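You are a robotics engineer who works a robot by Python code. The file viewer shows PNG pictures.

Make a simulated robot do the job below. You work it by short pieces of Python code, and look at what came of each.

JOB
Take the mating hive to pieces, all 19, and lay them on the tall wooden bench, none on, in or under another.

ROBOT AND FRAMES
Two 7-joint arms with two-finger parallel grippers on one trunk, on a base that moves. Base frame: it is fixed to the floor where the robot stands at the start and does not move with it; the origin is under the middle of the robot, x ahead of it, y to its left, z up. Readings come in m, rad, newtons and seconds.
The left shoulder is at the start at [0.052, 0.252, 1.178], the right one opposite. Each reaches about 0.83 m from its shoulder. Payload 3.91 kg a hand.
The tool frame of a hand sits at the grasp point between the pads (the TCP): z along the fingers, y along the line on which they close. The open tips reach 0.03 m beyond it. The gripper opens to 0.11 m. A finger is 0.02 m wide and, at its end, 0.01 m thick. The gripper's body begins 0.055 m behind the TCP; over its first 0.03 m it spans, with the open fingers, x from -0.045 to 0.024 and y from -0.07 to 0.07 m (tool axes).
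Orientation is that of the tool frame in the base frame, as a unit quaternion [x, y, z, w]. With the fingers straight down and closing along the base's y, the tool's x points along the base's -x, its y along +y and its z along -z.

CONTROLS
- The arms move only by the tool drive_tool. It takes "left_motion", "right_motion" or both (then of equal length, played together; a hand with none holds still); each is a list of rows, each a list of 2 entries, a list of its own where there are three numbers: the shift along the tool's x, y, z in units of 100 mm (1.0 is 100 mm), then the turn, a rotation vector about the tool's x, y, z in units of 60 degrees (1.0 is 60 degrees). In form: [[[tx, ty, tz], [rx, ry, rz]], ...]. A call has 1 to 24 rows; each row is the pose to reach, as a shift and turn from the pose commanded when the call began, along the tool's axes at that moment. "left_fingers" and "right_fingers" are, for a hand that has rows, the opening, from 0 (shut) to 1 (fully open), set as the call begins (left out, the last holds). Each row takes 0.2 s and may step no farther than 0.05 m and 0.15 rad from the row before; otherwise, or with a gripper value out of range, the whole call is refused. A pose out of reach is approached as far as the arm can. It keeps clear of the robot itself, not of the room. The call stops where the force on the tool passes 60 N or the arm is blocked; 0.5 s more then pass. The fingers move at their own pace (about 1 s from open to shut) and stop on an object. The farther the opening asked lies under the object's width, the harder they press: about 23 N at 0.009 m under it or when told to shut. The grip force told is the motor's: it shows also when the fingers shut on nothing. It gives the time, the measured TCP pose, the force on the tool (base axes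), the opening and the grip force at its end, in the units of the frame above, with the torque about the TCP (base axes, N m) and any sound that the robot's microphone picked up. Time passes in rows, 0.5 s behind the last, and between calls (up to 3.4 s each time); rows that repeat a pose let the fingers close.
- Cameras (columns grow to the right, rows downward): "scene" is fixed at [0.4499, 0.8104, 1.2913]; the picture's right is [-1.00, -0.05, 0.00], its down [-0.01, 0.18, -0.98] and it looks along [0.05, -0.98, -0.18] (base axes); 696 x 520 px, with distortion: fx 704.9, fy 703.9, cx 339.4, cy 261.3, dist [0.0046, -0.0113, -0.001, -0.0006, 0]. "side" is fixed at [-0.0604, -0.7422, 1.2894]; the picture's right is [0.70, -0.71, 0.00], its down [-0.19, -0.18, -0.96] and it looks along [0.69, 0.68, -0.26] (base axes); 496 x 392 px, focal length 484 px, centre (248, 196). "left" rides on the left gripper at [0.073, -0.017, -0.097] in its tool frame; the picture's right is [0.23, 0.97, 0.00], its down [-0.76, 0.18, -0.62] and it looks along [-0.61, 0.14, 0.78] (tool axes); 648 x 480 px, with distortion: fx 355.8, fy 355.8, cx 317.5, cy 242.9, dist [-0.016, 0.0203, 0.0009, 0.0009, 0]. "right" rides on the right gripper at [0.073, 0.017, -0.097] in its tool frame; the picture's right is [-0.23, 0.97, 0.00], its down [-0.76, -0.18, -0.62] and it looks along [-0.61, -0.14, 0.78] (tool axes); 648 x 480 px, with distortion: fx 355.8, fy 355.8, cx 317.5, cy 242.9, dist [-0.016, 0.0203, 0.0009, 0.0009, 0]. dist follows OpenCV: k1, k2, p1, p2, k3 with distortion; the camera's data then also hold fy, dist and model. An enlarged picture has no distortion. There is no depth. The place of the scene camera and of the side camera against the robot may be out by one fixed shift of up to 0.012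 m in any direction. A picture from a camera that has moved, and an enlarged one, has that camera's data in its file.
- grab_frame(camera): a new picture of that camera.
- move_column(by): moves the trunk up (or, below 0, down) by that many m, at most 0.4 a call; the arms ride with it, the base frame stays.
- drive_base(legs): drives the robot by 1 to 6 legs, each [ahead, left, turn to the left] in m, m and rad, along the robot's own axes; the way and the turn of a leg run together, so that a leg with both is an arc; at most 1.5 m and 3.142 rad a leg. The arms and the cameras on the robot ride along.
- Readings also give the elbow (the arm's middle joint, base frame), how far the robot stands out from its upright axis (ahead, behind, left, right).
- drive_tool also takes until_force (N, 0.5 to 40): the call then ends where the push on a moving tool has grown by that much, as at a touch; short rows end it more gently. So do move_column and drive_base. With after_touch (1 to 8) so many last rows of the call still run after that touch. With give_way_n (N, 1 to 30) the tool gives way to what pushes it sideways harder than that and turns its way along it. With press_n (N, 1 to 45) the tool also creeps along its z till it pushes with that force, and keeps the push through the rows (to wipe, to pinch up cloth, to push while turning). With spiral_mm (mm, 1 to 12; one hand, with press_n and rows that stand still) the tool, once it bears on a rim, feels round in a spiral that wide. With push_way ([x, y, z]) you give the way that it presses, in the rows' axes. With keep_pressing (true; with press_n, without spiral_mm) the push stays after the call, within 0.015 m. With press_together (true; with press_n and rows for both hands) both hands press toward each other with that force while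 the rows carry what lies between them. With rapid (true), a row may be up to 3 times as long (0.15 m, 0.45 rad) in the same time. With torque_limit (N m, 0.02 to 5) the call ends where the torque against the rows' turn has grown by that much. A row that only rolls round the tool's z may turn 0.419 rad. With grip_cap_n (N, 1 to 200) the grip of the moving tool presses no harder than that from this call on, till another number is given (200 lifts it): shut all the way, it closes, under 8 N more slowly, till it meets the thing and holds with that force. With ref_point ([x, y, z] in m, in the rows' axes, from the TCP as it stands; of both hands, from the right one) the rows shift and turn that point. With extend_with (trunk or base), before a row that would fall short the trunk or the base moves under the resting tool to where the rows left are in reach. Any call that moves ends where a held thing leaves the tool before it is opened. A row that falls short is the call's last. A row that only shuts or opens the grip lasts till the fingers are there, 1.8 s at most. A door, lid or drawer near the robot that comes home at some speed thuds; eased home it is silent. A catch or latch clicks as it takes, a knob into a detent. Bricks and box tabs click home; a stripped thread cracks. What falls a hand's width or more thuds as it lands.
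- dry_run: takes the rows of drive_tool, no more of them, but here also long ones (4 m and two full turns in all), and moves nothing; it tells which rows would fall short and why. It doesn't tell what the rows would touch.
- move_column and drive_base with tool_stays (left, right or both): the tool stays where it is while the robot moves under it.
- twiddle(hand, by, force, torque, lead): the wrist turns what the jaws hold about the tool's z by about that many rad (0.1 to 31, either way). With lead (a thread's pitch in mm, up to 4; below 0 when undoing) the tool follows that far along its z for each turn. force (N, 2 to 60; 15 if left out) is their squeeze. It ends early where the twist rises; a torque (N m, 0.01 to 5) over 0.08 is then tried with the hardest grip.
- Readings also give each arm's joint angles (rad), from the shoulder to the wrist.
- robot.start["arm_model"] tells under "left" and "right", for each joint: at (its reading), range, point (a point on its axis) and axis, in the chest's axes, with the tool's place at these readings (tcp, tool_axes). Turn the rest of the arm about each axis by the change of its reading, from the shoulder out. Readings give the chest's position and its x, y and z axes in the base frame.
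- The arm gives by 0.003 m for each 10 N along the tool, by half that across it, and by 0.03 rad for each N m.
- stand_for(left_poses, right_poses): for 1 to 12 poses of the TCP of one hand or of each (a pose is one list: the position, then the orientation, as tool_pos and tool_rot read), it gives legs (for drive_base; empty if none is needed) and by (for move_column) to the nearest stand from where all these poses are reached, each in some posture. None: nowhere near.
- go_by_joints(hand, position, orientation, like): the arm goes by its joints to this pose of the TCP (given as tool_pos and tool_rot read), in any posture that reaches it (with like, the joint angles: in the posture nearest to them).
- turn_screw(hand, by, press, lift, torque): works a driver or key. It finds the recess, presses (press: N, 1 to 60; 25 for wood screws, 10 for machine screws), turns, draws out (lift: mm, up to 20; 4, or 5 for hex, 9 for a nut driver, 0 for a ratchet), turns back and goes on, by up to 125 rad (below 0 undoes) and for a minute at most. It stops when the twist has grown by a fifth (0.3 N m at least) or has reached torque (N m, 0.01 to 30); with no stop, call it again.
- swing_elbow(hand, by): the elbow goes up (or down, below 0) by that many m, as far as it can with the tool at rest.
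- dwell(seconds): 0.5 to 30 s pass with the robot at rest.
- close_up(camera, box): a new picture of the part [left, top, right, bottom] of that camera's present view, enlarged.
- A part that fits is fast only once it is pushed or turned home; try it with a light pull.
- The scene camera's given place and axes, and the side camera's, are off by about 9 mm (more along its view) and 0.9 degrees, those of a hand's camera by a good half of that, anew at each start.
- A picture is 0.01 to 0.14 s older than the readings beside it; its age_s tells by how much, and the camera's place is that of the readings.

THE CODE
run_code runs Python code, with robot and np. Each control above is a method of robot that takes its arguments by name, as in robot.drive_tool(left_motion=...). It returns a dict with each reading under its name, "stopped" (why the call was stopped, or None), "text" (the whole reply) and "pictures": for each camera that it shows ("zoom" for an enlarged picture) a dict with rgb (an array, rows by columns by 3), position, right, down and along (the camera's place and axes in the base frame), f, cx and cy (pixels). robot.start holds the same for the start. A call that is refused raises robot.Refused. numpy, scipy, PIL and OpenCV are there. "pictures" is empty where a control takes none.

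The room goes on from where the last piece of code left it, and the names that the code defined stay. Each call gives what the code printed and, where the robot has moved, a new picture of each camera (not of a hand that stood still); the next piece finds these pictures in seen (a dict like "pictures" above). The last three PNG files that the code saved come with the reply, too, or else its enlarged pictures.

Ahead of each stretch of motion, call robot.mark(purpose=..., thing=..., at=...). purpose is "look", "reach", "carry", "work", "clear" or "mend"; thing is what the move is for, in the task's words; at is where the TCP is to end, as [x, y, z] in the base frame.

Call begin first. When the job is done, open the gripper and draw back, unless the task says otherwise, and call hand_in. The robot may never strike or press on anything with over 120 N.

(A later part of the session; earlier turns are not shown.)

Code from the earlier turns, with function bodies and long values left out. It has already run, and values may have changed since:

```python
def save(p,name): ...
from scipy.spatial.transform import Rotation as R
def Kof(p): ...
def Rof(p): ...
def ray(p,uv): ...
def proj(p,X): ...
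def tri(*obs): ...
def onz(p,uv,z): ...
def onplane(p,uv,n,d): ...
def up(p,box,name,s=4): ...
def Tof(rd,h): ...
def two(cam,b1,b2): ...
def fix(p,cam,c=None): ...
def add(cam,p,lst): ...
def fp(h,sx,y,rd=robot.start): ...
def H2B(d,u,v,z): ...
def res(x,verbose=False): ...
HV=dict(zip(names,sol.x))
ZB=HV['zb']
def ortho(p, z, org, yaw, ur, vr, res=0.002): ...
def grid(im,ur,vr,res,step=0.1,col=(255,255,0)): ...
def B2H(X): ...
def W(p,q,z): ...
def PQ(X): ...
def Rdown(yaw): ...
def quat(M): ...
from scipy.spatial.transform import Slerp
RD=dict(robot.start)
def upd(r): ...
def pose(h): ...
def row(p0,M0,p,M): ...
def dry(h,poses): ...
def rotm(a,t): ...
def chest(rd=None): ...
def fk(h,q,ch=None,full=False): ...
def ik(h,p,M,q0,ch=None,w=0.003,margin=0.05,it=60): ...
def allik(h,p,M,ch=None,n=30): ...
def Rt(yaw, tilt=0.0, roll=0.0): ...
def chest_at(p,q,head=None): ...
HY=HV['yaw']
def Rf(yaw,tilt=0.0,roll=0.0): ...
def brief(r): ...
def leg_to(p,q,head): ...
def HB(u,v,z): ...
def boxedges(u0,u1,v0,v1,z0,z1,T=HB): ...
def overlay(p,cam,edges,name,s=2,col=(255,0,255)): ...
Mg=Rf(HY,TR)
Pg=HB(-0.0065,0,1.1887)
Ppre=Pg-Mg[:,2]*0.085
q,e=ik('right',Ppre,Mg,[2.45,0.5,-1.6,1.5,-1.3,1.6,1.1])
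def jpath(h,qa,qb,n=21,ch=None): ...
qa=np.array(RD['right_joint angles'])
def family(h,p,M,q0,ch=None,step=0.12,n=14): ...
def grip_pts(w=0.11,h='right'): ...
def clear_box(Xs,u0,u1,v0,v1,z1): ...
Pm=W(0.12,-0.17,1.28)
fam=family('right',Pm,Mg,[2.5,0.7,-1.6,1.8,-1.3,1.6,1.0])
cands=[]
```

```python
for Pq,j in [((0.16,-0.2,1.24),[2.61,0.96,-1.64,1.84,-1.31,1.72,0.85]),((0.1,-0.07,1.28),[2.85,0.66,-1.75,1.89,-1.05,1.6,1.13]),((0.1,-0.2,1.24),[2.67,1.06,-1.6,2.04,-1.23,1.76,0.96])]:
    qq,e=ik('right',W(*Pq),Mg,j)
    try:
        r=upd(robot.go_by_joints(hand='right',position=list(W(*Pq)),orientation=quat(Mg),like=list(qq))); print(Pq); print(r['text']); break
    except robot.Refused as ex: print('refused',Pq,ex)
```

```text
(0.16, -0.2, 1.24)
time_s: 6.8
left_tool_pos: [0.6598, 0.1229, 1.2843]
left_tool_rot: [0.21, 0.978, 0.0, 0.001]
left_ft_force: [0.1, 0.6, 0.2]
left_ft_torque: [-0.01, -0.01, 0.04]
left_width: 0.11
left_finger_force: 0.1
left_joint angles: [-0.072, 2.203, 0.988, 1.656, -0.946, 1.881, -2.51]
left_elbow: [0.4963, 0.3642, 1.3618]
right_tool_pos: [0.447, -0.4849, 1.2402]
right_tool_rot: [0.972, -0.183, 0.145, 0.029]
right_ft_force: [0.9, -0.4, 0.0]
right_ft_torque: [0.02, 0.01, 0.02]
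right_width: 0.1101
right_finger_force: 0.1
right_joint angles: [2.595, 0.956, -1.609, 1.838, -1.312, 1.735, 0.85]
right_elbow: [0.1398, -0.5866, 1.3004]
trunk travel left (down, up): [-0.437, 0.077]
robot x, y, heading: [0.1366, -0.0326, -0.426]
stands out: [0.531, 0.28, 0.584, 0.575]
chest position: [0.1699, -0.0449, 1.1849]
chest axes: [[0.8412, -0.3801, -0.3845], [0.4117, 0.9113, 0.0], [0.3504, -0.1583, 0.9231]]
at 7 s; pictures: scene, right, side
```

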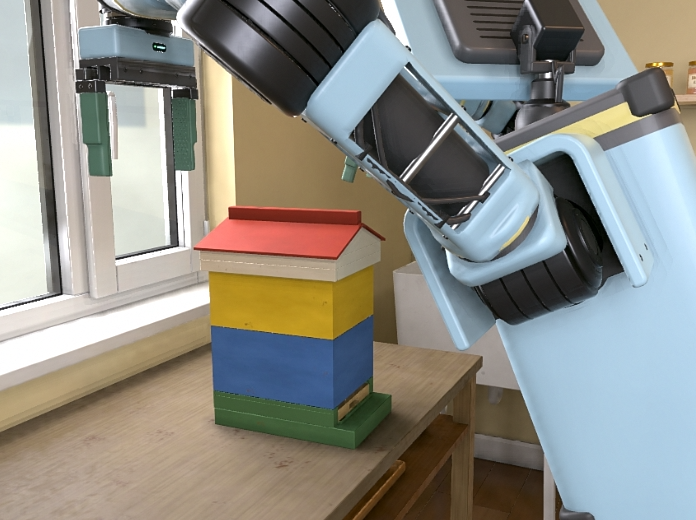

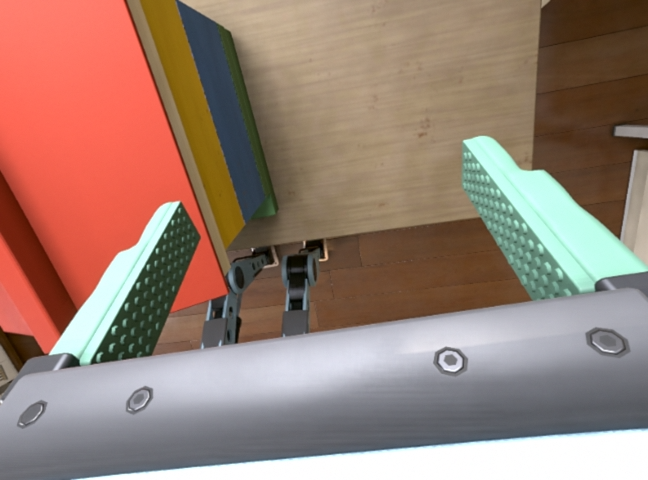

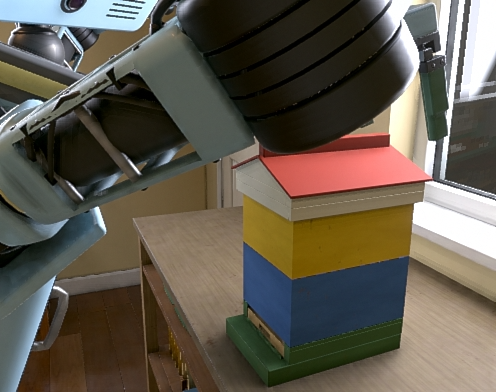

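```python
def plan(p0,M0,wps,acc=0.018,wmax=0.13):
    """wps: list of (pos, M, vmax per row, corner radius)"""
    P=[np.array(p0,float)]+[np.array(w[0],float) for w in wps]; Ms=[M0]+[w[1] for w in wps]
    V=[w[2] if len(w)>2 else 0.045 for w in wps]; Rr=[0]+[w[3] if len(w)>3 else 0.04 for w in wps]; Rr[-1]=0
    n=len(wps); L=[np.linalg.norm(P[i+1]-P[i]) for i in range(n)]
    sl=Slerp(np.arange(n+1),R.from_matrix(np.array(Ms)))
    fa=[0]*(n+1); fb=[0]*(n+1)  # blend fractions before/after each waypoint
    for i in range(1,n):
        rr=Rr[i] if isinstance(Rr[i],tuple) else (Rr[i],Rr[i])
        fa[i]=min(rr[0]/max(L[i-1],1e-9),0.5 if i>1 else 0.95); fb[i]=min(rr[1]/max(L[i],1e-9),0.5 if i<n-1 else 0.95)
    pos=[];par=[];vm=[]
    for i in range(n):
        for t in np.linspace(fb[i],1-fa[i+1],60):
            pos.append(P[i]+(P[i+1]-P[i])*t); par.append(i+t); vm.append(V[i])
        if i<n-1 and fa[i+1]>0 and fb[i+1]>0:
            a=P[i+1]+(P[i]-P[i+1])*fa[i+1]; b=P[i+1]+(P[i+2]-P[i+1])*fb[i+1]
            for t in np.linspace(0,1,30)[1:-1]:
                pos.append((1-t)**2*a+2*t*(1-t)*P[i+1]+t*t*b); par.append(i+1-(1-t)**2*fa[i+1]+t*t*fb[i+1]); vm.append(min(V[i]*(1-t)+V[i+1]*t,0.036))
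    pos=np.array(pos);par=np.clip(np.array(par),0,n);vm=np.array(vm);rot=sl(par)
    ds=np.linalg.norm(np.diff(pos,axis=0),axis=1); da=(rot[:-1].inv()*rot[1:]).magnitude()
    ds=np.maximum(np.maximum(ds,da*0.045/wmax),1e-9)
    v=vm.copy(); v[0]=min(v[0],0.004); v[-1]=min(v[-1],0.003)
    for i in range(1,len(v)): v[i]=min(v[i],np.sqrt(v[i-1]**2+2*acc*ds[i-1]))
    for i in range(len(v)-2,-1,-1): v[i]=min(v[i],np.sqrt(v[i+1]**2+2*acc*ds[i]))
    T=np.r_[0,np.cumsum(ds/(0.5*(v[1:]+v[:-1])))]; N=max(1,int(np.ceil(T[-1])))
    ts=np.linspace(0,T[-1],N+1)[1:]
    pp=np.stack([np.interp(ts,T,pos[:,k]) for k in range(3)],1); rr=sl(np.clip(np.interp(ts,T,par),0,n)).as_matrix()
    return list(zip(pp,rr))
CMD={}
def ref(h):
    p,M=pose(h)
    if h in CMD:
        pc,Mc=CMD[h]
        if np.linalg.norm(pc-p)<0.004 and R.from_matrix(Mc.T@M).magnitude()<0.04: return pc,Mc
    return p,M
def check(h,poses):
    p0,M0=ref(h); st=max(1,int(np.ceil(len(poses)/23))); ps=poses[st-1::st]
    if st>1: ps=ps+[poses[-1]]
    t=robot.dry_run(**{h+'_motion':[row(p0,M0,p,M) for p,M in ps]})['text']
    return t
def run(h,poses,width=None,verbose=True,chk=True,**kw):
    if chk:
        t=check(h,poses)
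        if 'every row is in reach' not in t: raise RuntimeError(t)
    k=int(np.ceil(len(poses)/24)); m=int(np.ceil(len(poses)/k))
    for i in range(0,len(poses),m):
        ch=poses[i:i+m]; p0,M0=ref(h); a={h+'_motion':[row(p0,M0,p,M) for p,M in ch]}
        if width is not None and i==0: a[h+'_fingers']=float(np.clip(width/0.11,0,1))
        r=upd(robot.drive_tool(**a,**kw))
        if r['stopped']: CMD.pop(h,None); break
        CMD[h]=(np.array(ch[-1][0]),ch[-1][1])
    if verbose: say(h,r,poses[-1],len(poses))
    return r
def say(h,r,tg=None,n=None):
    p,M=pose(h)
    s=f"{h} n={n} t={r.get('time_s')} stop={r.get('stopped')} pq={PQ(p).round(4)} F={r.get(h+'_ft_force')} T={r.get(h+'_ft_torque')} w={r.get(h+'_width')} g={r.get(h+'_finger_force')} q={np.round(r.get(h+'_joint angles'),2)}"
    if tg is not None: s+=f" err={((p-tg[0])*1000).round(1)} rot={R.from_matrix(M@tg[1].T).as_rotvec().round(4)}"
    ex=[k for k in r if k not in robot.start and k!='arm_model']
    for k in ex: s+=f' | {k}: {r[k]}'
    print(s)
def move(h,wps,width=None,**kw):
    p0,M0=ref(h); return run(h,plan(p0,M0,wps),width,**kw)
def grip(h,width,n=1,**kw):
    return run(h,[ref(h)]*n,width,chk=False,**kw)
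up_=np.array([0,0,1.])
robot.mark(purpose='reach',thing='roof of the mating hive',at=list(Pg))
r=move('right',[(Pg+up_*0.055,Mg,0.045,0.03),(Pg+up_*0.03,Mg,0.02)],width=0.05)
print(r['text'])
```

```text
right n=7 t=8.7 stop=None pq=[ 0.1894 -0.0004  1.2198] F=[-0.6, 0.2, -0.1] T=[-0.04, -0.02, -0.03] w=0.0499 g=0.1 q=[ 2.53  0.44 -1.62  1.66 -1.32  1.59  1.17] err=[-0.2 -0.   1.1] rot=[-0.0028 -0.002  -0.0012] | right joints allow a turn about the tool's z of: [1.92, -4.189]
time_s: 8.7
left_tool_pos: [0.6598, 0.1227, 1.284]
left_tool_rot: [0.21, 0.978, 0.0, 0.0]
left_ft_force: [0.4, -0.3, -0.3]
left_ft_torque: [0.0, 0.04, 0.04]
left_width: 0.11
left_finger_force: 0.1
left_joint angles: [-0.073, 2.203, 0.988, 1.658, -0.948, 1.881, -2.51]
left_elbow: [0.4963, 0.3642, 1.3618]
right_tool_pos: [0.5545, -0.3143, 1.2198]
right_tool_rot: [0.971, -0.184, 0.148, 0.029]
right_ft_force: [-0.6, 0.2, -0.1]
right_ft_torque: [-0.04, -0.02, -0.03]
right_width: 0.0499
right_finger_force: 0.1
right_joint angles: [2.532, 0.443, -1.625, 1.663, -1.321, 1.593, 1.169]
right_elbow: [0.2769, -0.4965, 1.3445]
right joints allow a turn about the tool's z of: [1.92, -4.189]
trunk travel left (down, up): [-0.437, 0.077]
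robot x, y, heading: [0.1366, -0.0326, -0.426]
stands out: [0.559, 0.28, 0.584, 0.432]
chest position: [0.1697, -0.0449, 1.1851]
chest axes: [[0.8414, -0.3801, -0.384], [0.4117, 0.9113, 0.0001], [0.3499, -0.1582, 0.9233]]
at 9 s; pictures: scene, right, side
```

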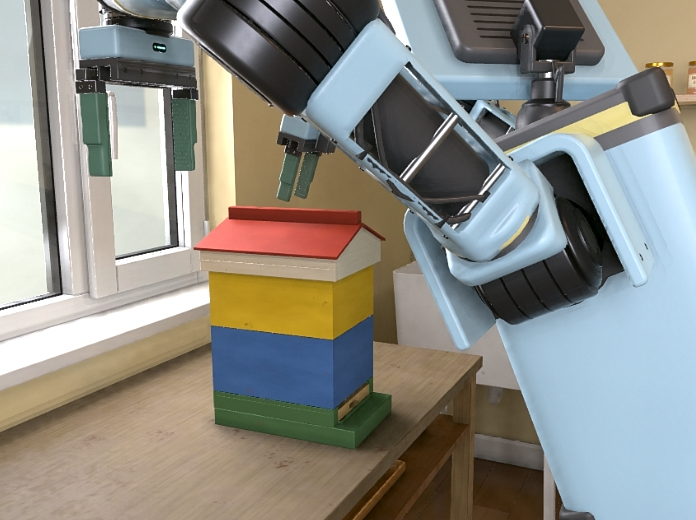

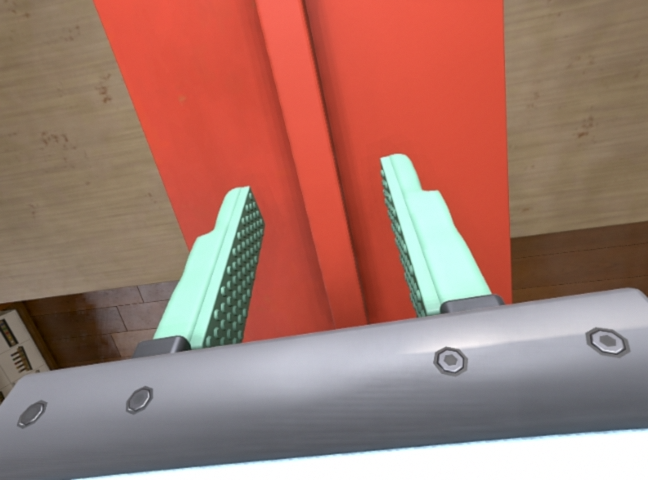

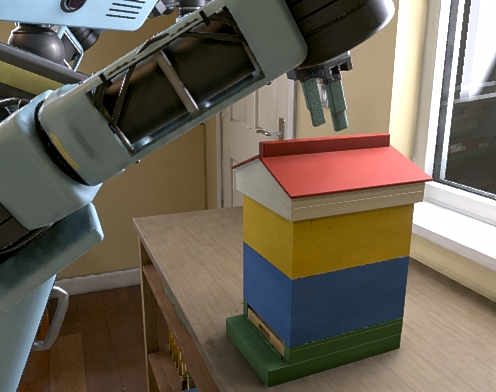

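```python
S2=dict(seen)
E=boxedges(-HV['ah'],HV['ah'],-HV['bh'],HV['bh'],HV['zh']-0.02,HV['zh'])+boxedges(-HV['ae'],HV['ae'],-HV['be'],HV['be'],HV['ze'],HV['ze'])
p,M=pose('right'); w=RD['right_width']
def fingE(p,M,w): 
    T=lambda x,y,z:p+M@np.array([x,y,z]); return boxedges(-.01,.01,w/2,w/2+.01,0,.03,T)+boxedges(-.01,.01,-w/2-.01,-w/2,0,.03,T)
overlay(S2['right'],'right',E+fingE(p,M,w),'a.png',col=(0,0,255))
```

```text
at 9 s; pictures: a.png
```

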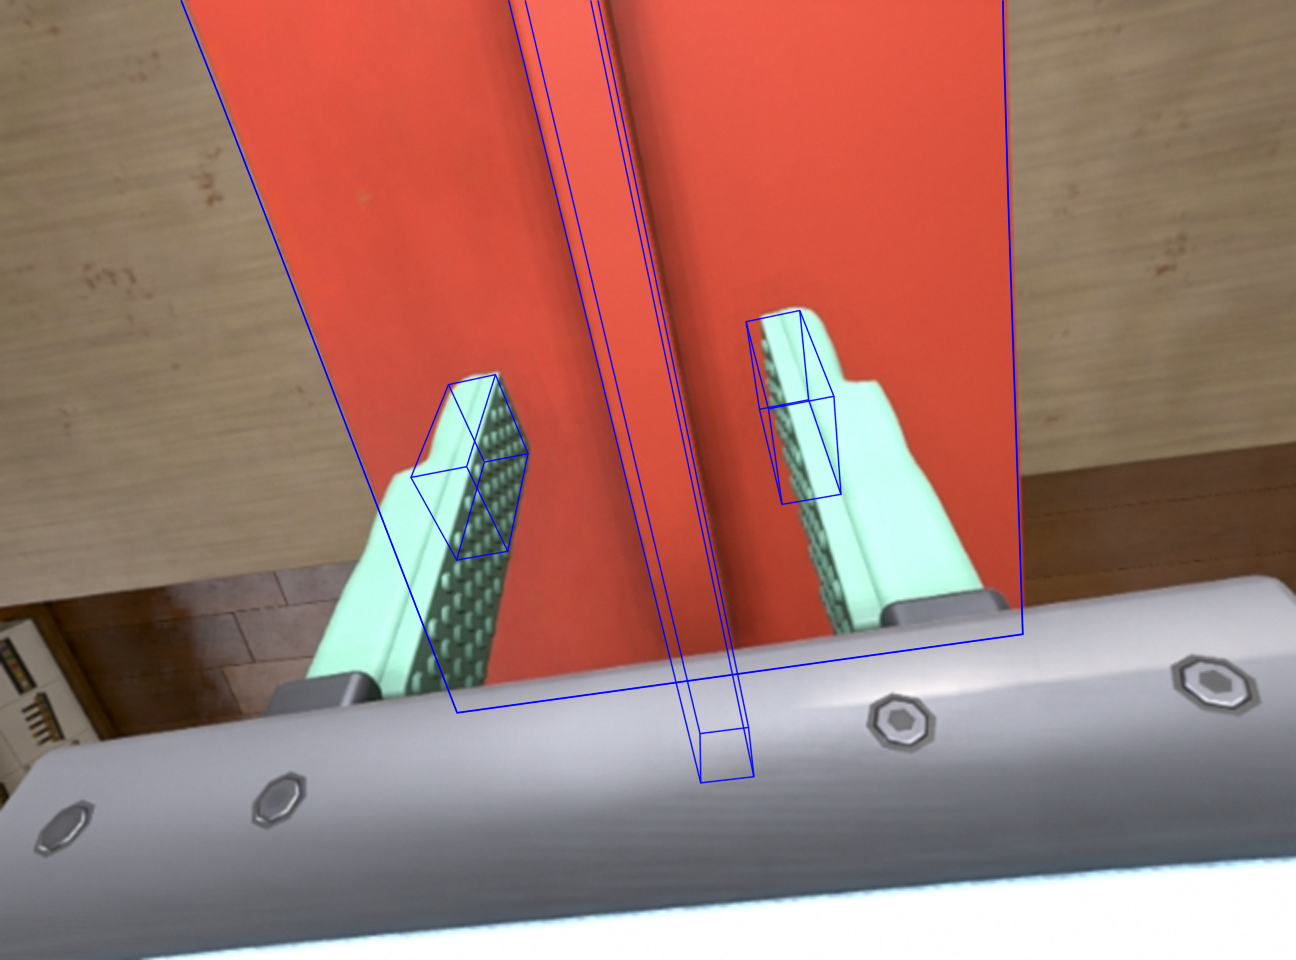

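```python
r=move('right',[(Pg,Mg,0.015)],width=0.035)
r=grip('right',0.0)
if r['right_width']>0.008:
    robot.mark(purpose='carry',thing='roof of the mating hive',at=list(W(0.375,-0.30,0.9292)))
    r=move('right',[(Pg+up_*0.025,Mg,0.012),(Pg+up_*0.06,Mg,0.03)])
```

```text
right n=3 t=9.7 stop=None pq=[ 0.1887 -0.0014  1.1892] F=[0.2, 0.7, 0.5] T=[0.01, 0.04, -0.02] w=0.0351 g=0.0 q=[ 2.49  0.46 -1.65  1.73 -1.37  1.55  1.21] err=[-1.3 -0.6  0.5] rot=[-0.0028 -0.002  -0.0012] | right joints allow a turn about the tool's z of: [1.92, -4.189]
right n=1 t=10.5 stop=None pq=[ 0.1887 -0.0011  1.1893] F=[0.0, 1.1, -0.9] T=[0.0, -0.03, 0.03] w=0.0179 g=23.2 q=[ 2.49  0.46 -1.65  1.73 -1.37  1.55  1.21] err=[-1.2 -0.3  0.6] rot=[-0.0011 -0.0023  0.001 ] | left_mean force: [-0.21, -0.28, -0.05] | right_mean force: [0.27, 0.1, -0.17] | right joints allow a turn about the tool's z of: [1.92, -4.189]
right n=4 t=11.7 stop=None pq=[ 0.1882 -0.0008  1.2497] F=[-0.4, 0.9, -6.2] T=[-0.01, 0.04, 0.0] w=0.0179 g=23.2 q=[ 2.57  0.42 -1.61  1.6  -1.28  1.64  1.13] err=[-1.5  0.2  1. ] rot=[-0.0003  0.0019  0.0013] | right joints allow a turn about the tool's z of: [1.92, -4.189]
at 12 s; pictures: scene, right, side
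```

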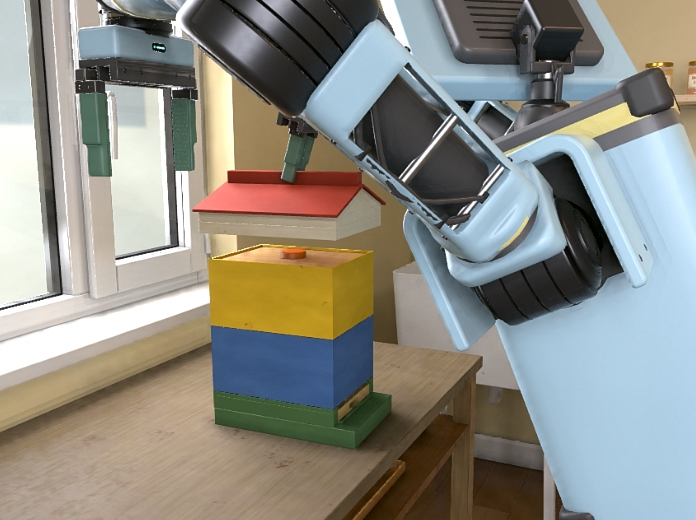

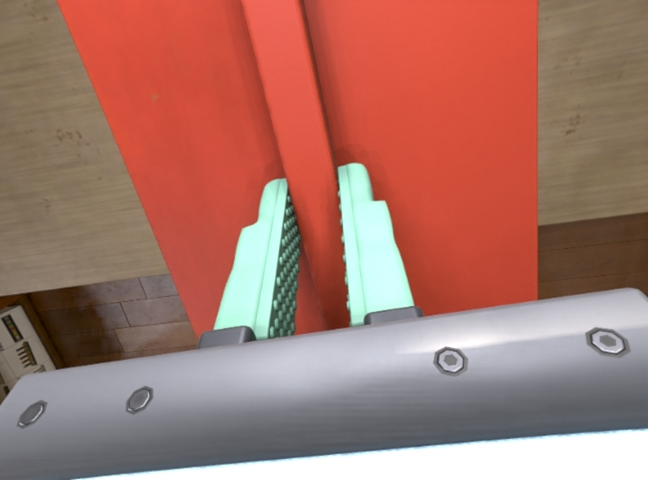

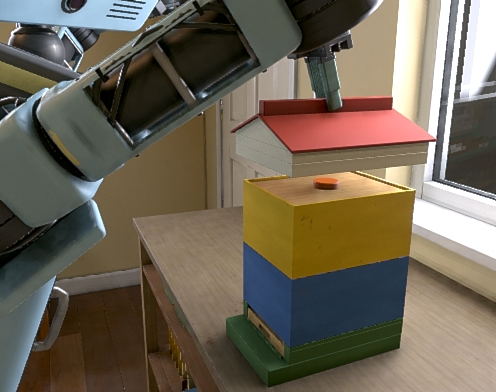

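```python
zS3=robot.close_up(camera='scene',box=[195,165,395,315])['pictures']['zoom']; save(zS3,'z1.png')
zD3=robot.close_up(camera='side',box=[235,120,425,270])['pictures']['zoom']; save(zD3,'z2.png')
zD4=robot.close_up(camera='side',box=[285,155,368,220])['pictures']['zoom']; save(zD4,'z3.png')
```

```text
at 12 s; pictures: z1.png, z2.png, z3.png
```

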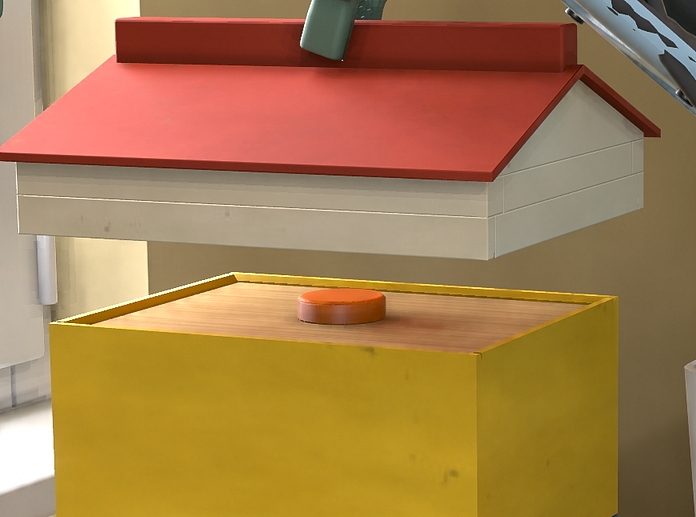

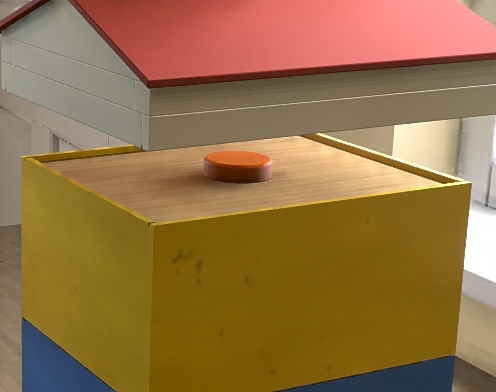

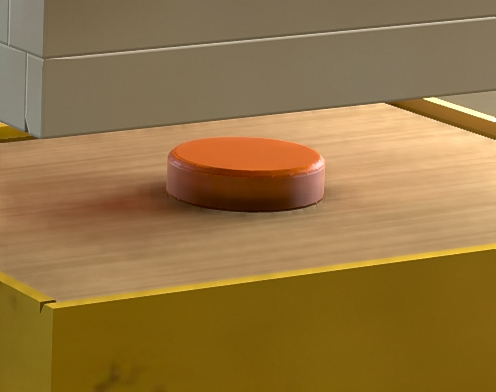

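```python
Pp=W(0.385,-0.315,0.9298)
p0,M0=ref('right')
wps=[(W(0.26,-0.29,1.245),Mg,0.04,(0.05,0.09)),(Pp+up_*0.07,Mg,0.04,0.04),(Pp+up_*0.008,Mg,0.025)]
ps=plan(p0,M0,wps); print(len(ps),check('right',ps+[(Pp,Mg)]))
def roofclear(p):
    c=p+ (HB(0,0,0)-Pg)*np.array([1,1,0]); X=[]
    for u in np.linspace(-.125,.125,5):
        for v in np.linspace(-.103,.103,5): X.append(c+HB(u,v,0)-HB(0,0,0)+up_*(-0.107))
    return clear_box(X,-.108,.108,-.085,.085,1.115)
print([round(roofclear(p),3) for p,M in ps])
```

```text
19 every row is in reach
[np.float64(0.027), np.float64(0.026), np.float64(0.026), np.float64(0.025), np.float64(0.025), np.float64(0.024), np.float64(0.044), np.float64(0.075), np.float64(0.096), np.float64(0.109), np.float64(0.115), np.float64(0.119), np.float64(0.123), np.float64(0.128), np.float64(0.132), np.float64(0.135), np.float64(0.136), np.float64(0.136), np.float64(0.136)]
at 12 s; pictures: scene, side
```

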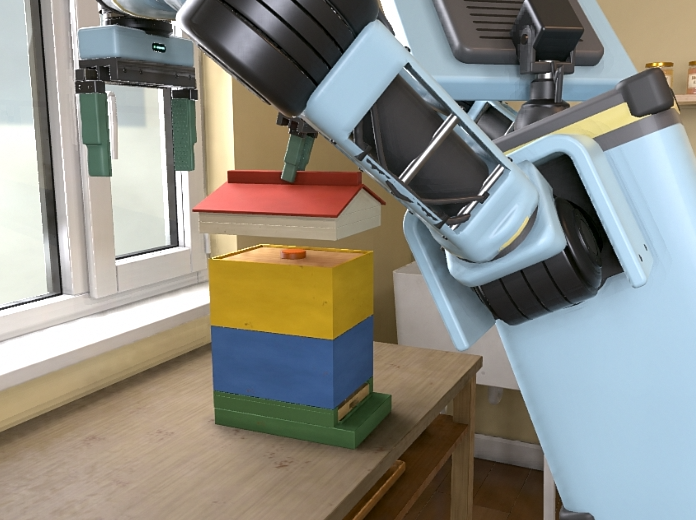

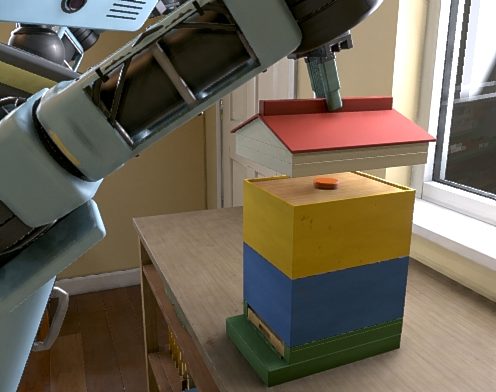

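```python
robot.mark(purpose='carry',thing='roof of the mating hive',at=list(Pp))
r=run('right',ps)
def lower(h,dist,step=0.002,force=4,**kw):
    p0,M0=ref(h); n=int(np.ceil(dist/step))
    return run(h,[(p0-up_*dist*(i+1)/n,M0) for i in range(n)],chk=False,until_force=force,**kw)
if not r['stopped']:
    r=lower('right',0.016,0.002,4); print(r['text'])
```

```text
right n=19 t=15.9 stop=None pq=[ 0.3832 -0.313   0.937 ] F=[0.1, -0.6, -5.5] T=[0.0, 0.06, 0.01] w=0.0179 g=22.9 q=[ 1.95  0.68 -1.75  0.9  -1.52  1.11  0.18] err=[-0.8  2.6 -0.8] rot=[-0.      0.0018 -0.0006] | right joints allow a turn about the tool's z of: [2.793, -3.142]
right n=8 t=18.0 stop=stopped in row 8 (right hand): the force on the tool changed by as much as was asked; the commanded pose now lies on the row's line, as far along as the tool got pq=[ 0.3854 -0.3135  0.9281] F=[0.4, 0.8, -1.7] T=[-0.08, -0.23, -0.03] w=0.0179 g=22.6 q=[ 1.93  0.67 -1.75  0.88 -1.52  1.1   0.17] err=[1.  1.2 6.3] rot=[-0.0026  0.0003  0.0011] | right joints allow a turn about the tool's z of: [2.793, -3.142] | stopped in row 8 (right hand): the force on the tool changed by as much as was asked; the commanded pose now lies on the row's line, as far along as the tool got
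time_s: 18.0
left_tool_pos: [0.6598, 0.1243, 1.2839]
left_tool_rot: [0.21, 0.978, 0.0, 0.0]
left_ft_force: [0.3, -0.4, 0.3]
left_ft_torque: [0.02, -0.02, 0.01]
left_width: 0.11
left_finger_force: 0.0
left_joint angles: [-0.07, 2.204, 0.99, 1.655, -0.946, 1.885, -2.51]
left_elbow: [0.4996, 0.3599, 1.3611]
right_tool_pos: [0.6051, -0.6802, 0.9281]
right_tool_rot: [0.972, -0.183, 0.147, 0.029]
right_ft_force: [0.4, 0.8, -1.7]
right_ft_torque: [-0.08, -0.23, -0.03]
right_width: 0.0179
right_finger_force: 22.6
right_joint angles: [1.929, 0.667, -1.747, 0.876, -1.515, 1.098, 0.168]
right_elbow: [0.2649, -0.5624, 1.1614]
right joints allow a turn about the tool's z of: [2.793, -3.142]
trunk travel left (down, up): [-0.435, 0.079]
robot x, y, heading: [0.1366, -0.0325, -0.426]
stands out: [0.755, 0.28, 0.584, 0.502]
chest position: [0.1713, -0.0449, 1.1833]
chest axes: [[0.8403, -0.3796, -0.3871], [0.4117, 0.9113, 0.0], [0.3528, -0.1594, 0.922]]
stopped in row 8 (right hand): the force on the tool changed by as much as was asked; the commanded pose now lies on the row's line, as far along as the tool got
at 18 s; pictures: scene, right, side
```

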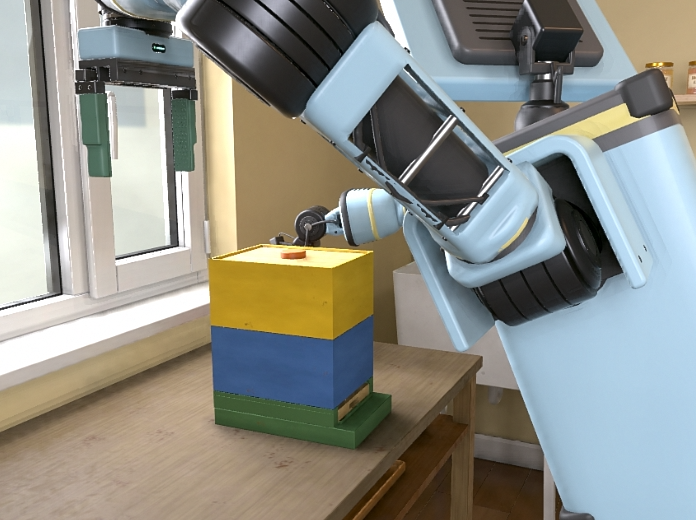

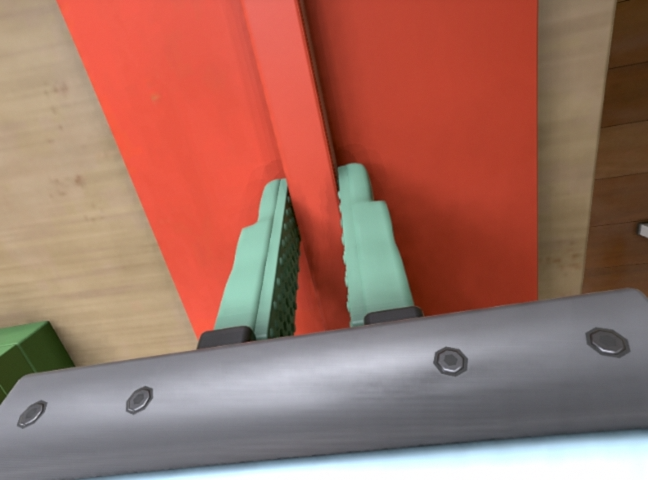

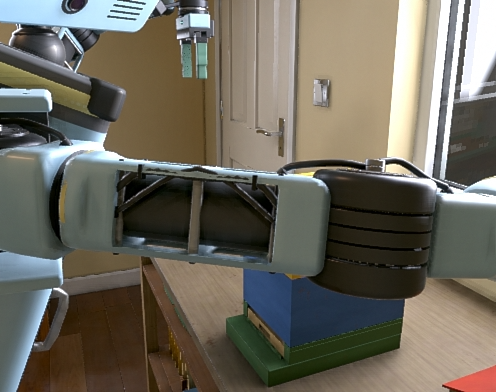

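```python
a,b,c=fix(zS3,'scene'),fix(zD3,'side'),fix(zD4,'side')
def HH(*obs):
    X,e=tri(*obs); return B2H(X).round(4),e
print('rim near left',HH((a,(478,353)),(b,(22,157))))
print('rim near right',HH((a,(619,297)),(b,(153,225))))
print('rim far right',HH((a,(234,272)),(b,(472,183))))
print('disc top centre',HH((a,(342,296)),(c,(246,153))))
X,_=tri((a,(342,296)),(c,(246,153)))
print('dia',(386-298)/a['f']*((X-a['position'])@a['along']),(326-166)/c['f']*((X-c['position'])@c['along']))
print('height',(211-172)/c['f']*((X-c['position'])@c['along'])/0.965)
```

```text
rim near left (array([-0.1076,  0.0831,  1.1003]), [0.0004, 0.0004])
rim near right (array([-0.108 , -0.0841,  1.1002]), [0.0003, 0.0003])
rim far right (array([ 0.1068, -0.0852,  1.1003]), [0.0001, 0.0001])
disc top centre (array([-0.0002,  0.0003,  1.1069]), [0.0003, 0.0003])
dia 0.041564691851497824 0.04274854200579548
height 0.010797883019598602
at 18 s; pictures: none, as the robot has not moved
```

```python
robot.mark(purpose='clear',thing='roof of the mating hive',at=list(W(0.19,-0.25,1.19)))
r=grip('right',0.045)
p0,M0=ref('right')
r=move('right',[(p0+up_*0.08,M0,0.035,0.04),(W(0.19,-0.25,1.19),Rf(HY,0.1),0.045)])
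qa=np.array(RD['left_joint angles']); M0=Rf(HY,0)
for p_,q_,z_ in [(0.196,0.0,1.2),(0.18,0.1,1.2),(0.16,0.2,1.2),(0.16,0.25,1.22),(0.16,0.2,1.24)]:
   for j in ([2.4,0.2,-1.6,1.5,-1.3,1.6,1.2],[2.7,0.2,-2.0,1.5,-1.0,1.4,1.2]):
    qq,e=ik('left',W(p_,q_,z_),M0,j)
    dev,sink,P=jpath('left',qa,qq,15)
    cl=min(clear_box(grip_pts(h='left')@fk('left',qa+(qq-qa)*t)[1].T+fk('left',qa+(qq-qa)*t)[0],-.108,.108,-.085,.085,1.107) for t in np.linspace(0,1,21))
    print(p_,q_,z_,qq.round(2),round(e,4),round(dev,3),round(sink,3),round(cl,3))
```

```text
right n=1 t=18.5 stop=None pq=[ 0.3854 -0.3137  0.9281] F=[-0.9, -0.3, 0.8] T=[0.03, 0.0, -0.02] w=0.0447 g=0.2 q=[ 1.93  0.67 -1.75  0.87 -1.52  1.1   0.17] err=[-0.1 -0.2  0. ] rot=[0. 0. 0.] | left_mean force: [-0.05, 0.26, -0.08] | right_mean force: [0.34, -0.07, -0.63] | right joints allow a turn about the tool's z of: [2.793, -3.142]
right n=11 t=21.1 stop=None pq=[ 0.1889 -0.253   1.1884] F=[0.8, 0.3, -0.8] T=[-0.01, -0.02, -0.01] w=0.0447 g=0.1 q=[ 2.44  0.97 -1.62  1.66 -1.33  1.8   0.66] err=[-2.2 -2.3 -1.6] rot=[ 0.0043 -0.0027 -0.0028] | right joints allow a turn about the tool's z of: [2.269, -3.665]
0.196 0.0 1.2 [ 2.41 -0.16 -1.59  0.91 -1.16  1.77  1.16] 0.0001 0.242 0.134 0.026
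0.196 0.0 1.2 [ 2.57 -0.19 -1.91  0.91 -0.83  1.62  1.06] 0.0001 0.224 0.121 0.015
0.18 0.1 1.2 [ 2.42  0.19 -1.58  1.34 -1.15  1.74  1.24] 0.0001 0.202 0.091 0.063
0.18 0.1 1.2 [ 2.65  0.14 -1.93  1.34 -0.85  1.53  1.11] 0.0002 0.185 0.076 0.063
0.16 0.2 1.2 [ 2.43  0.48 -1.57  1.62 -1.14  1.76  1.23] 0.0 0.182 0.068 0.081
0.16 0.2 1.2 [ 2.72  0.43 -1.98  1.62 -0.89  1.52  1.08] 0.0 0.168 0.057 0.079
0.16 0.25 1.22 [ 2.46  0.59 -1.57  1.63 -1.13  1.82  1.15] 0.0001 0.181 0.075 0.131
0.16 0.25 1.22 [ 2.77  0.54 -2.    1.63 -0.9   1.58  1.  ] 0.0001 0.169 0.07 0.125
0.16 0.2 1.24 [ 2.49  0.45 -1.55  1.53 -1.1   1.83  1.2 ] 0.0 0.182 0.093 0.115
0.16 0.2 1.24 [ 2.76  0.41 -1.95  1.53 -0.85  1.6   1.04] 0.0 0.168 0.085 0.112
at 21 s; pictures: scene, right, side
```

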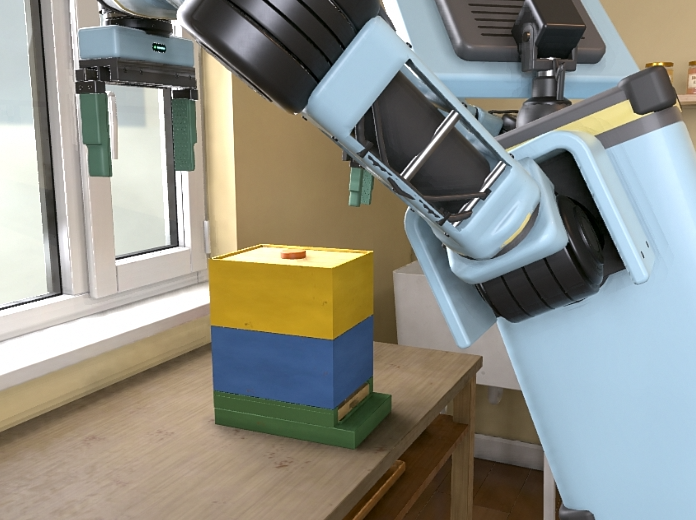

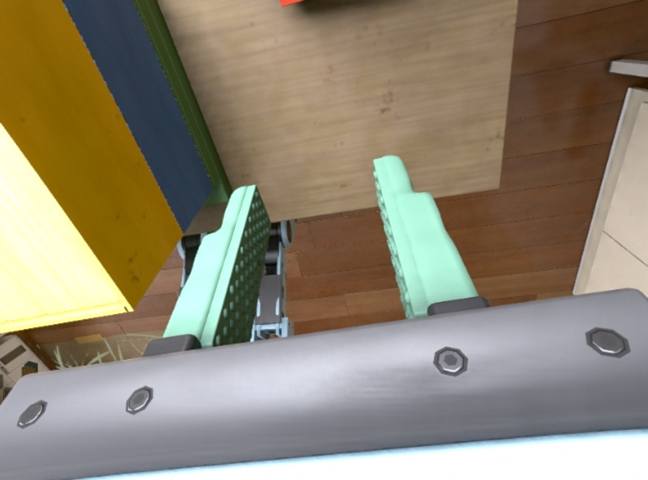

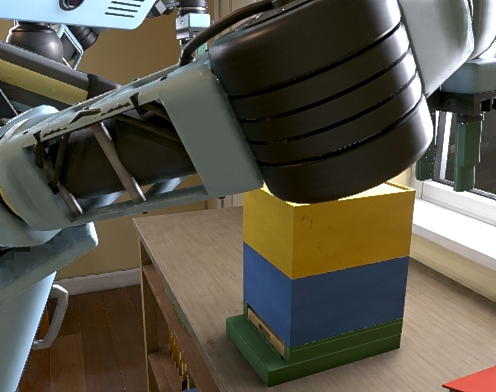

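```python
out=[]
for t_ in (0,0.3):
 for p_ in (0.06,0.11,0.16):
  for q_ in (0.1,0.18,0.26):
   for z_ in (1.15,1.18,1.21):
    for j in ([2.5,0.3,-1.7,1.6,-1.2,1.6,1.2],[2.7,0.3,-2.0,1.6,-1.0,1.4,1.2]):
     qq,e=ik('left',W(p_,q_,z_),Rf(HY,t_),j)
     if e>1e-3: continue
     dev,sink,P=jpath('left',qa,qq,11)
     if sink>0.042 or dev>0.18: continue
     cl=min(clear_box(grip_pts(h='left')@fk('left',qa+(qq-qa)*t)[1].T+fk('left',qa+(qq-qa)*t)[0],-.108,.108,-.085,.085,1.107) for t in np.linspace(0,1,15))
     if cl>0.04: print(t_,p_,q_,z_,qq.round(2),round(dev,3),round(sink,3),round(cl,3))
```

```text
0 0.06 0.1 1.18 [ 2.54  0.29 -1.61  1.83 -1.    1.56  1.57] 0.152 0.024 0.045
0 0.06 0.1 1.18 [ 2.77  0.26 -1.87  1.83 -0.81  1.37  1.42] 0.14 0.005 0.045
0 0.06 0.1 1.21 [ 2.81  0.26 -1.84  1.77 -0.77  1.43  1.39] 0.14 0.024 0.074
0 0.06 0.18 1.18 [ 2.55  0.53 -1.63  1.99 -1.    1.59  1.5 ] 0.146 0.017 0.057
0 0.06 0.18 1.18 [ 2.81  0.49 -1.92  1.99 -0.85  1.4   1.35] 0.137 0.006 0.057
0 0.06 0.18 1.21 [ 2.59  0.52 -1.6   1.92 -0.95  1.65  1.47] 0.145 0.035 0.082
0 0.06 0.18 1.21 [ 2.85  0.48 -1.89  1.92 -0.8   1.46  1.32] 0.137 0.024 0.082
0 0.06 0.26 1.15 [ 2.54  0.78 -1.69  2.14 -1.07  1.6   1.39] 0.153 0.004 0.117
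0 0.06 0.26 1.15 [ 2.83  0.72 -2.03  2.14 -0.95  1.4   1.26] 0.143 0.0 0.109
0 0.06 0.26 1.18 [ 2.58  0.77 -1.66  2.08 -1.02  1.66  1.37] 0.148 0.017 0.124
0 0.06 0.26 1.18 [ 2.86  0.72 -1.99  2.08 -0.9   1.47  1.23] 0.141 0.009 0.122
0 0.06 0.26 1.21 [ 2.62  0.75 -1.63  2.02 -0.97  1.72  1.35] 0.145 0.032 0.137
0 0.06 0.26 1.21 [ 2.9   0.71 -1.96  2.02 -0.85  1.54  1.21] 0.141 0.027 0.137
0 0.11 0.1 1.18 [ 2.71  0.22 -1.9   1.66 -0.85  1.41  1.31] 0.156 0.027 0.043
0 0.11 0.18 1.18 [ 2.52  0.49 -1.66  1.82 -1.05  1.62  1.37] 0.16 0.033 0.055
0 0.11 0.18 1.18 [ 2.75  0.44 -1.95  1.82 -0.88  1.43  1.24] 0.151 0.024 0.055
0 0.11 0.26 1.15 [ 2.5   0.73 -1.72  1.96 -1.12  1.62  1.27] 0.167 0.018 0.115
0 0.11 0.26 1.15 [ 2.76  0.66 -2.05  1.96 -0.98  1.42  1.15] 0.156 0.011 0.105
0 0.11 0.26 1.18 [ 2.54  0.71 -1.69  1.91 -1.08  1.68  1.25] 0.163 0.033 0.122
0 0.11 0.26 1.18 [ 2.79  0.66 -2.02  1.91 -0.93  1.49  1.13] 0.153 0.026 0.116
0 0.16 0.26 1.15 [ 2.69  0.6  -2.06  1.77 -1.    1.44  1.04] 0.173 0.029 0.103
0.3 0.06 0.1 1.18 [ 2.65  0.29 -1.64  2.   -1.21  1.47  1.72] 0.148 0.017 0.048
0.3 0.06 0.1 1.18 [ 2.91  0.24 -1.9   2.   -1.03  1.22  1.6 ] 0.132 0.0 0.048
0.3 0.06 0.1 1.21 [ 2.68  0.29 -1.61  1.94 -1.16  1.52  1.67] 0.146 0.034 0.075
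0.3 0.06 0.1 1.21 [ 2.92  0.26 -1.85  1.94 -0.99  1.31  1.56] 0.133 0.016 0.075
0.3 0.06 0.18 1.15 [ 2.62  0.54 -1.7   2.21 -1.29  1.45  1.68] 0.145 0.0 0.04
0.3 0.06 0.18 1.15 [ 2.91  0.47 -2.    2.21 -1.14  1.18  1.58] 0.133 0.0 0.04
0.3 0.06 0.18 1.18 [ 2.66  0.54 -1.66  2.16 -1.22  1.5   1.64] 0.142 0.012 0.059
0.3 0.06 0.18 1.18 [ 2.92  0.49 -1.93  2.16 -1.09  1.27  1.53] 0.132 0.0 0.059
0.3 0.06 0.18 1.21 [ 2.69  0.54 -1.62  2.1  -1.16  1.55  1.59] 0.14 0.029 0.083
0.3 0.06 0.18 1.21 [ 2.92  0.51 -1.86  2.1  -1.05  1.36  1.5 ] 0.132 0.017 0.083
0.3 0.06 0.26 1.15 [ 2.63  0.82 -1.72  2.32 -1.3   1.5   1.53] 0.148 0.0 0.118
0.3 0.06 0.26 1.15 [ 2.92  0.75 -2.04  2.32 -1.21  1.29  1.46] 0.139 0.0 0.104
0.3 0.06 0.26 1.18 [ 2.67  0.81 -1.68  2.27 -1.23  1.55  1.49] 0.142 0.012 0.124
0.3 0.06 0.26 1.18 [ 2.92  0.76 -1.95  2.27 -1.15  1.38  1.42] 0.137 0.003 0.12
0.3 0.06 0.26 1.21 [ 2.71  0.8  -1.64  2.2  -1.17  1.61  1.45] 0.14 0.025 0.137
0.3 0.06 0.26 1.21 [ 2.91  0.77 -1.87  2.2  -1.1   1.46  1.38] 0.137 0.02 0.137
0.3 0.11 0.1 1.18 [ 2.6   0.28 -1.69  1.86 -1.26  1.48  1.59] 0.161 0.035 0.041
0.3 0.11 0.1 1.18 [ 2.84  0.23 -1.95  1.86 -1.06  1.24  1.48] 0.147 0.013 0.041
0.3 0.11 0.1 1.21 [ 2.87  0.23 -1.91  1.8  -1.02  1.31  1.43] 0.147 0.033 0.071
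0.3 0.11 0.18 1.18 [ 2.61  0.52 -1.7   2.02 -1.28  1.5   1.51] 0.154 0.028 0.054
0.3 0.11 0.18 1.18 [ 2.88  0.46 -2.    2.02 -1.11  1.26  1.41] 0.144 0.015 0.054
0.3 0.11 0.18 1.21 [ 2.91  0.46 -1.97  1.96 -1.06  1.32  1.36] 0.143 0.033 0.079
0.3 0.11 0.26 1.15 [ 2.58  0.78 -1.76  2.17 -1.36  1.49  1.41] 0.162 0.014 0.114
0.3 0.11 0.26 1.15 [ 2.88  0.69 -2.11  2.17 -1.23  1.25  1.34] 0.149 0.003 0.099
0.3 0.11 0.26 1.18 [ 2.62  0.77 -1.72  2.12 -1.3   1.54  1.37] 0.156 0.027 0.121
0.3 0.11 0.26 1.18 [ 2.92  0.69 -2.07  2.11 -1.17  1.31  1.29] 0.147 0.017 0.111
0.3 0.11 0.26 1.21 [ 2.66  0.75 -1.68  2.05 -1.25  1.6   1.34] 0.152 0.041 0.134
0.3 0.11 0.26 1.21 [ 2.92  0.7  -1.99  2.05 -1.12  1.4   1.25] 0.146 0.035 0.13
0.3 0.16 0.1 1.18 [ 2.77  0.2  -1.98  1.7  -1.09  1.27  1.36] 0.164 0.037 0.041
0.3 0.16 0.18 1.18 [ 2.8   0.42 -2.03  1.85 -1.14  1.27  1.3 ] 0.158 0.034 0.052
0.3 0.16 0.26 1.15 [ 2.53  0.73 -1.78  2.   -1.4   1.48  1.29] 0.177 0.028 0.112
0.3 0.16 0.26 1.15 [ 2.81  0.64 -2.12  2.   -1.25  1.24  1.23] 0.165 0.02 0.096
0.3 0.16 0.26 1.18 [ 2.84  0.64 -2.08  1.95 -1.19  1.3   1.18] 0.159 0.034 0.107
at 21 s; pictures: none, as the robot has not moved
```

```python
Md=Rf(HY,0); Pd=HB(0,0,1.1283)
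robot.mark(purpose='reach',thing='orange disc on the cover board',at=list(Pd))
ok=False
for Pq,j in [((0.11,0.18,1.18),[2.52,0.49,-1.66,1.82,-1.05,1.62,1.37]),((0.11,0.26,1.18),[2.6,0.7,-1.75,1.91,-1.05,1.65,1.25]),((0.06,0.26,1.18),[2.58,0.77,-1.66,2.08,-1.02,1.66,1.37])]:
    qq,e=ik('left',W(*Pq),Md,j)
    try:
        r=upd(robot.go_by_joints(hand='left',position=list(W(*Pq)),orientation=quat(Md),like=list(qq))); say('left',r); ok=True; break
    except robot.Refused as ex: print('refused',Pq,ex)
if ok and not r['stopped']:
    CMD['left']=(W(*Pq),Md)
    La=robot.grab_frame(camera='left')['pictures']['left']; RDa=dict(RD); save(La,'a.png')
    r=move('left',[(Pd+up_*0.05,Md,0.045,0.02),(Pd+up_*0.032,Md,0.02)],width=0.065)
```

```text
left n=None t=27.9 stop=None pq=[0.1103 0.1789 1.1798] F=[0.5, -0.3, -0.6] T=[0.02, 0.03, 0.04] w=0.11 g=0.0 q=[ 2.49  0.49 -1.62  1.82 -1.07  1.66  1.38]
left n=7 t=29.7 stop=None pq=[ 0.1943 -0.0001  1.1611] F=[0.3, -0.6, 0.1] T=[0.01, 0.0, 0.06] w=0.0646 g=0.0 q=[ 2.38 -0.13 -1.66  1.01 -1.15  1.67  1.2 ] err=[-1.7  0.6  0.8] rot=[ 0.      0.     -0.0004] | left joints allow a turn about the tool's z of: [4.189, -1.745]
at 30 s; pictures: scene, left, side, a.png
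```

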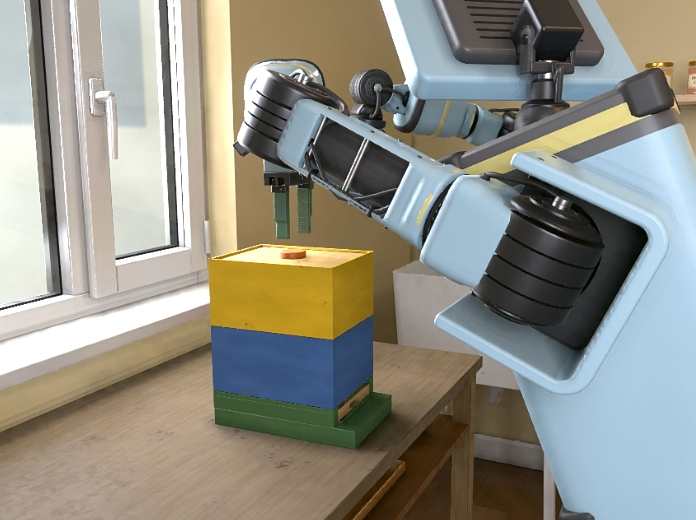

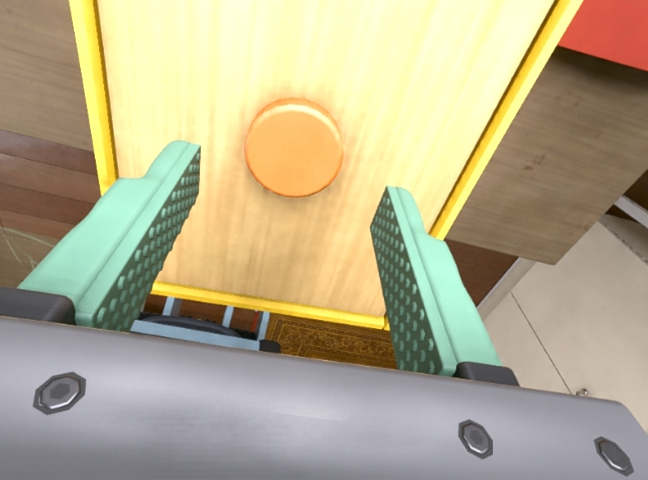

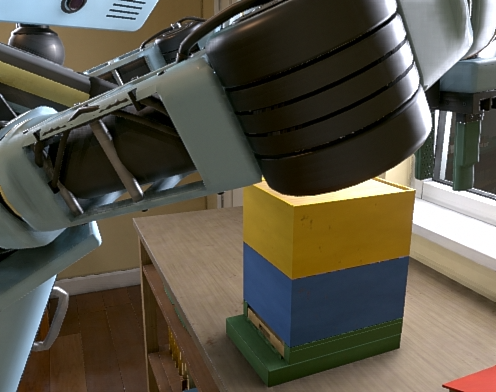

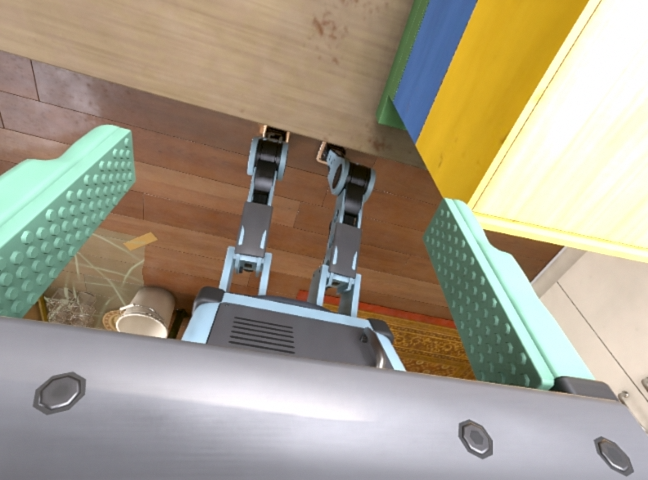

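```python
Lb=seen['left']; RDb=dict(RD); Rb=seen.get('right')
def circ(u,v,z,rad,T=HB):
    t=np.linspace(0,2*np.pi,25); P=[T(u+rad*np.cos(a),v+rad*np.sin(a),z) for a in t]; return list(zip(P[:-1],P[1:]))
E=boxedges(-HV['a'],HV['a'],-HV['b'],HV['b'],HV['z3'],1.1003)+circ(0,0,1.107,0.021)+boxedges(-HV['al'],HV['a'],-HV['b'],HV['b'],ZB,HV['z1'])
p,M=pose('left')
overlay(Lb,'left',E+fingE(p,M,RD['left_width']),'a.png',col=(0,0,255))
overlay(La,'left',E,'b.png',col=(255,0,255))
```

```text
at 30 s; pictures: a.png, b.png
```

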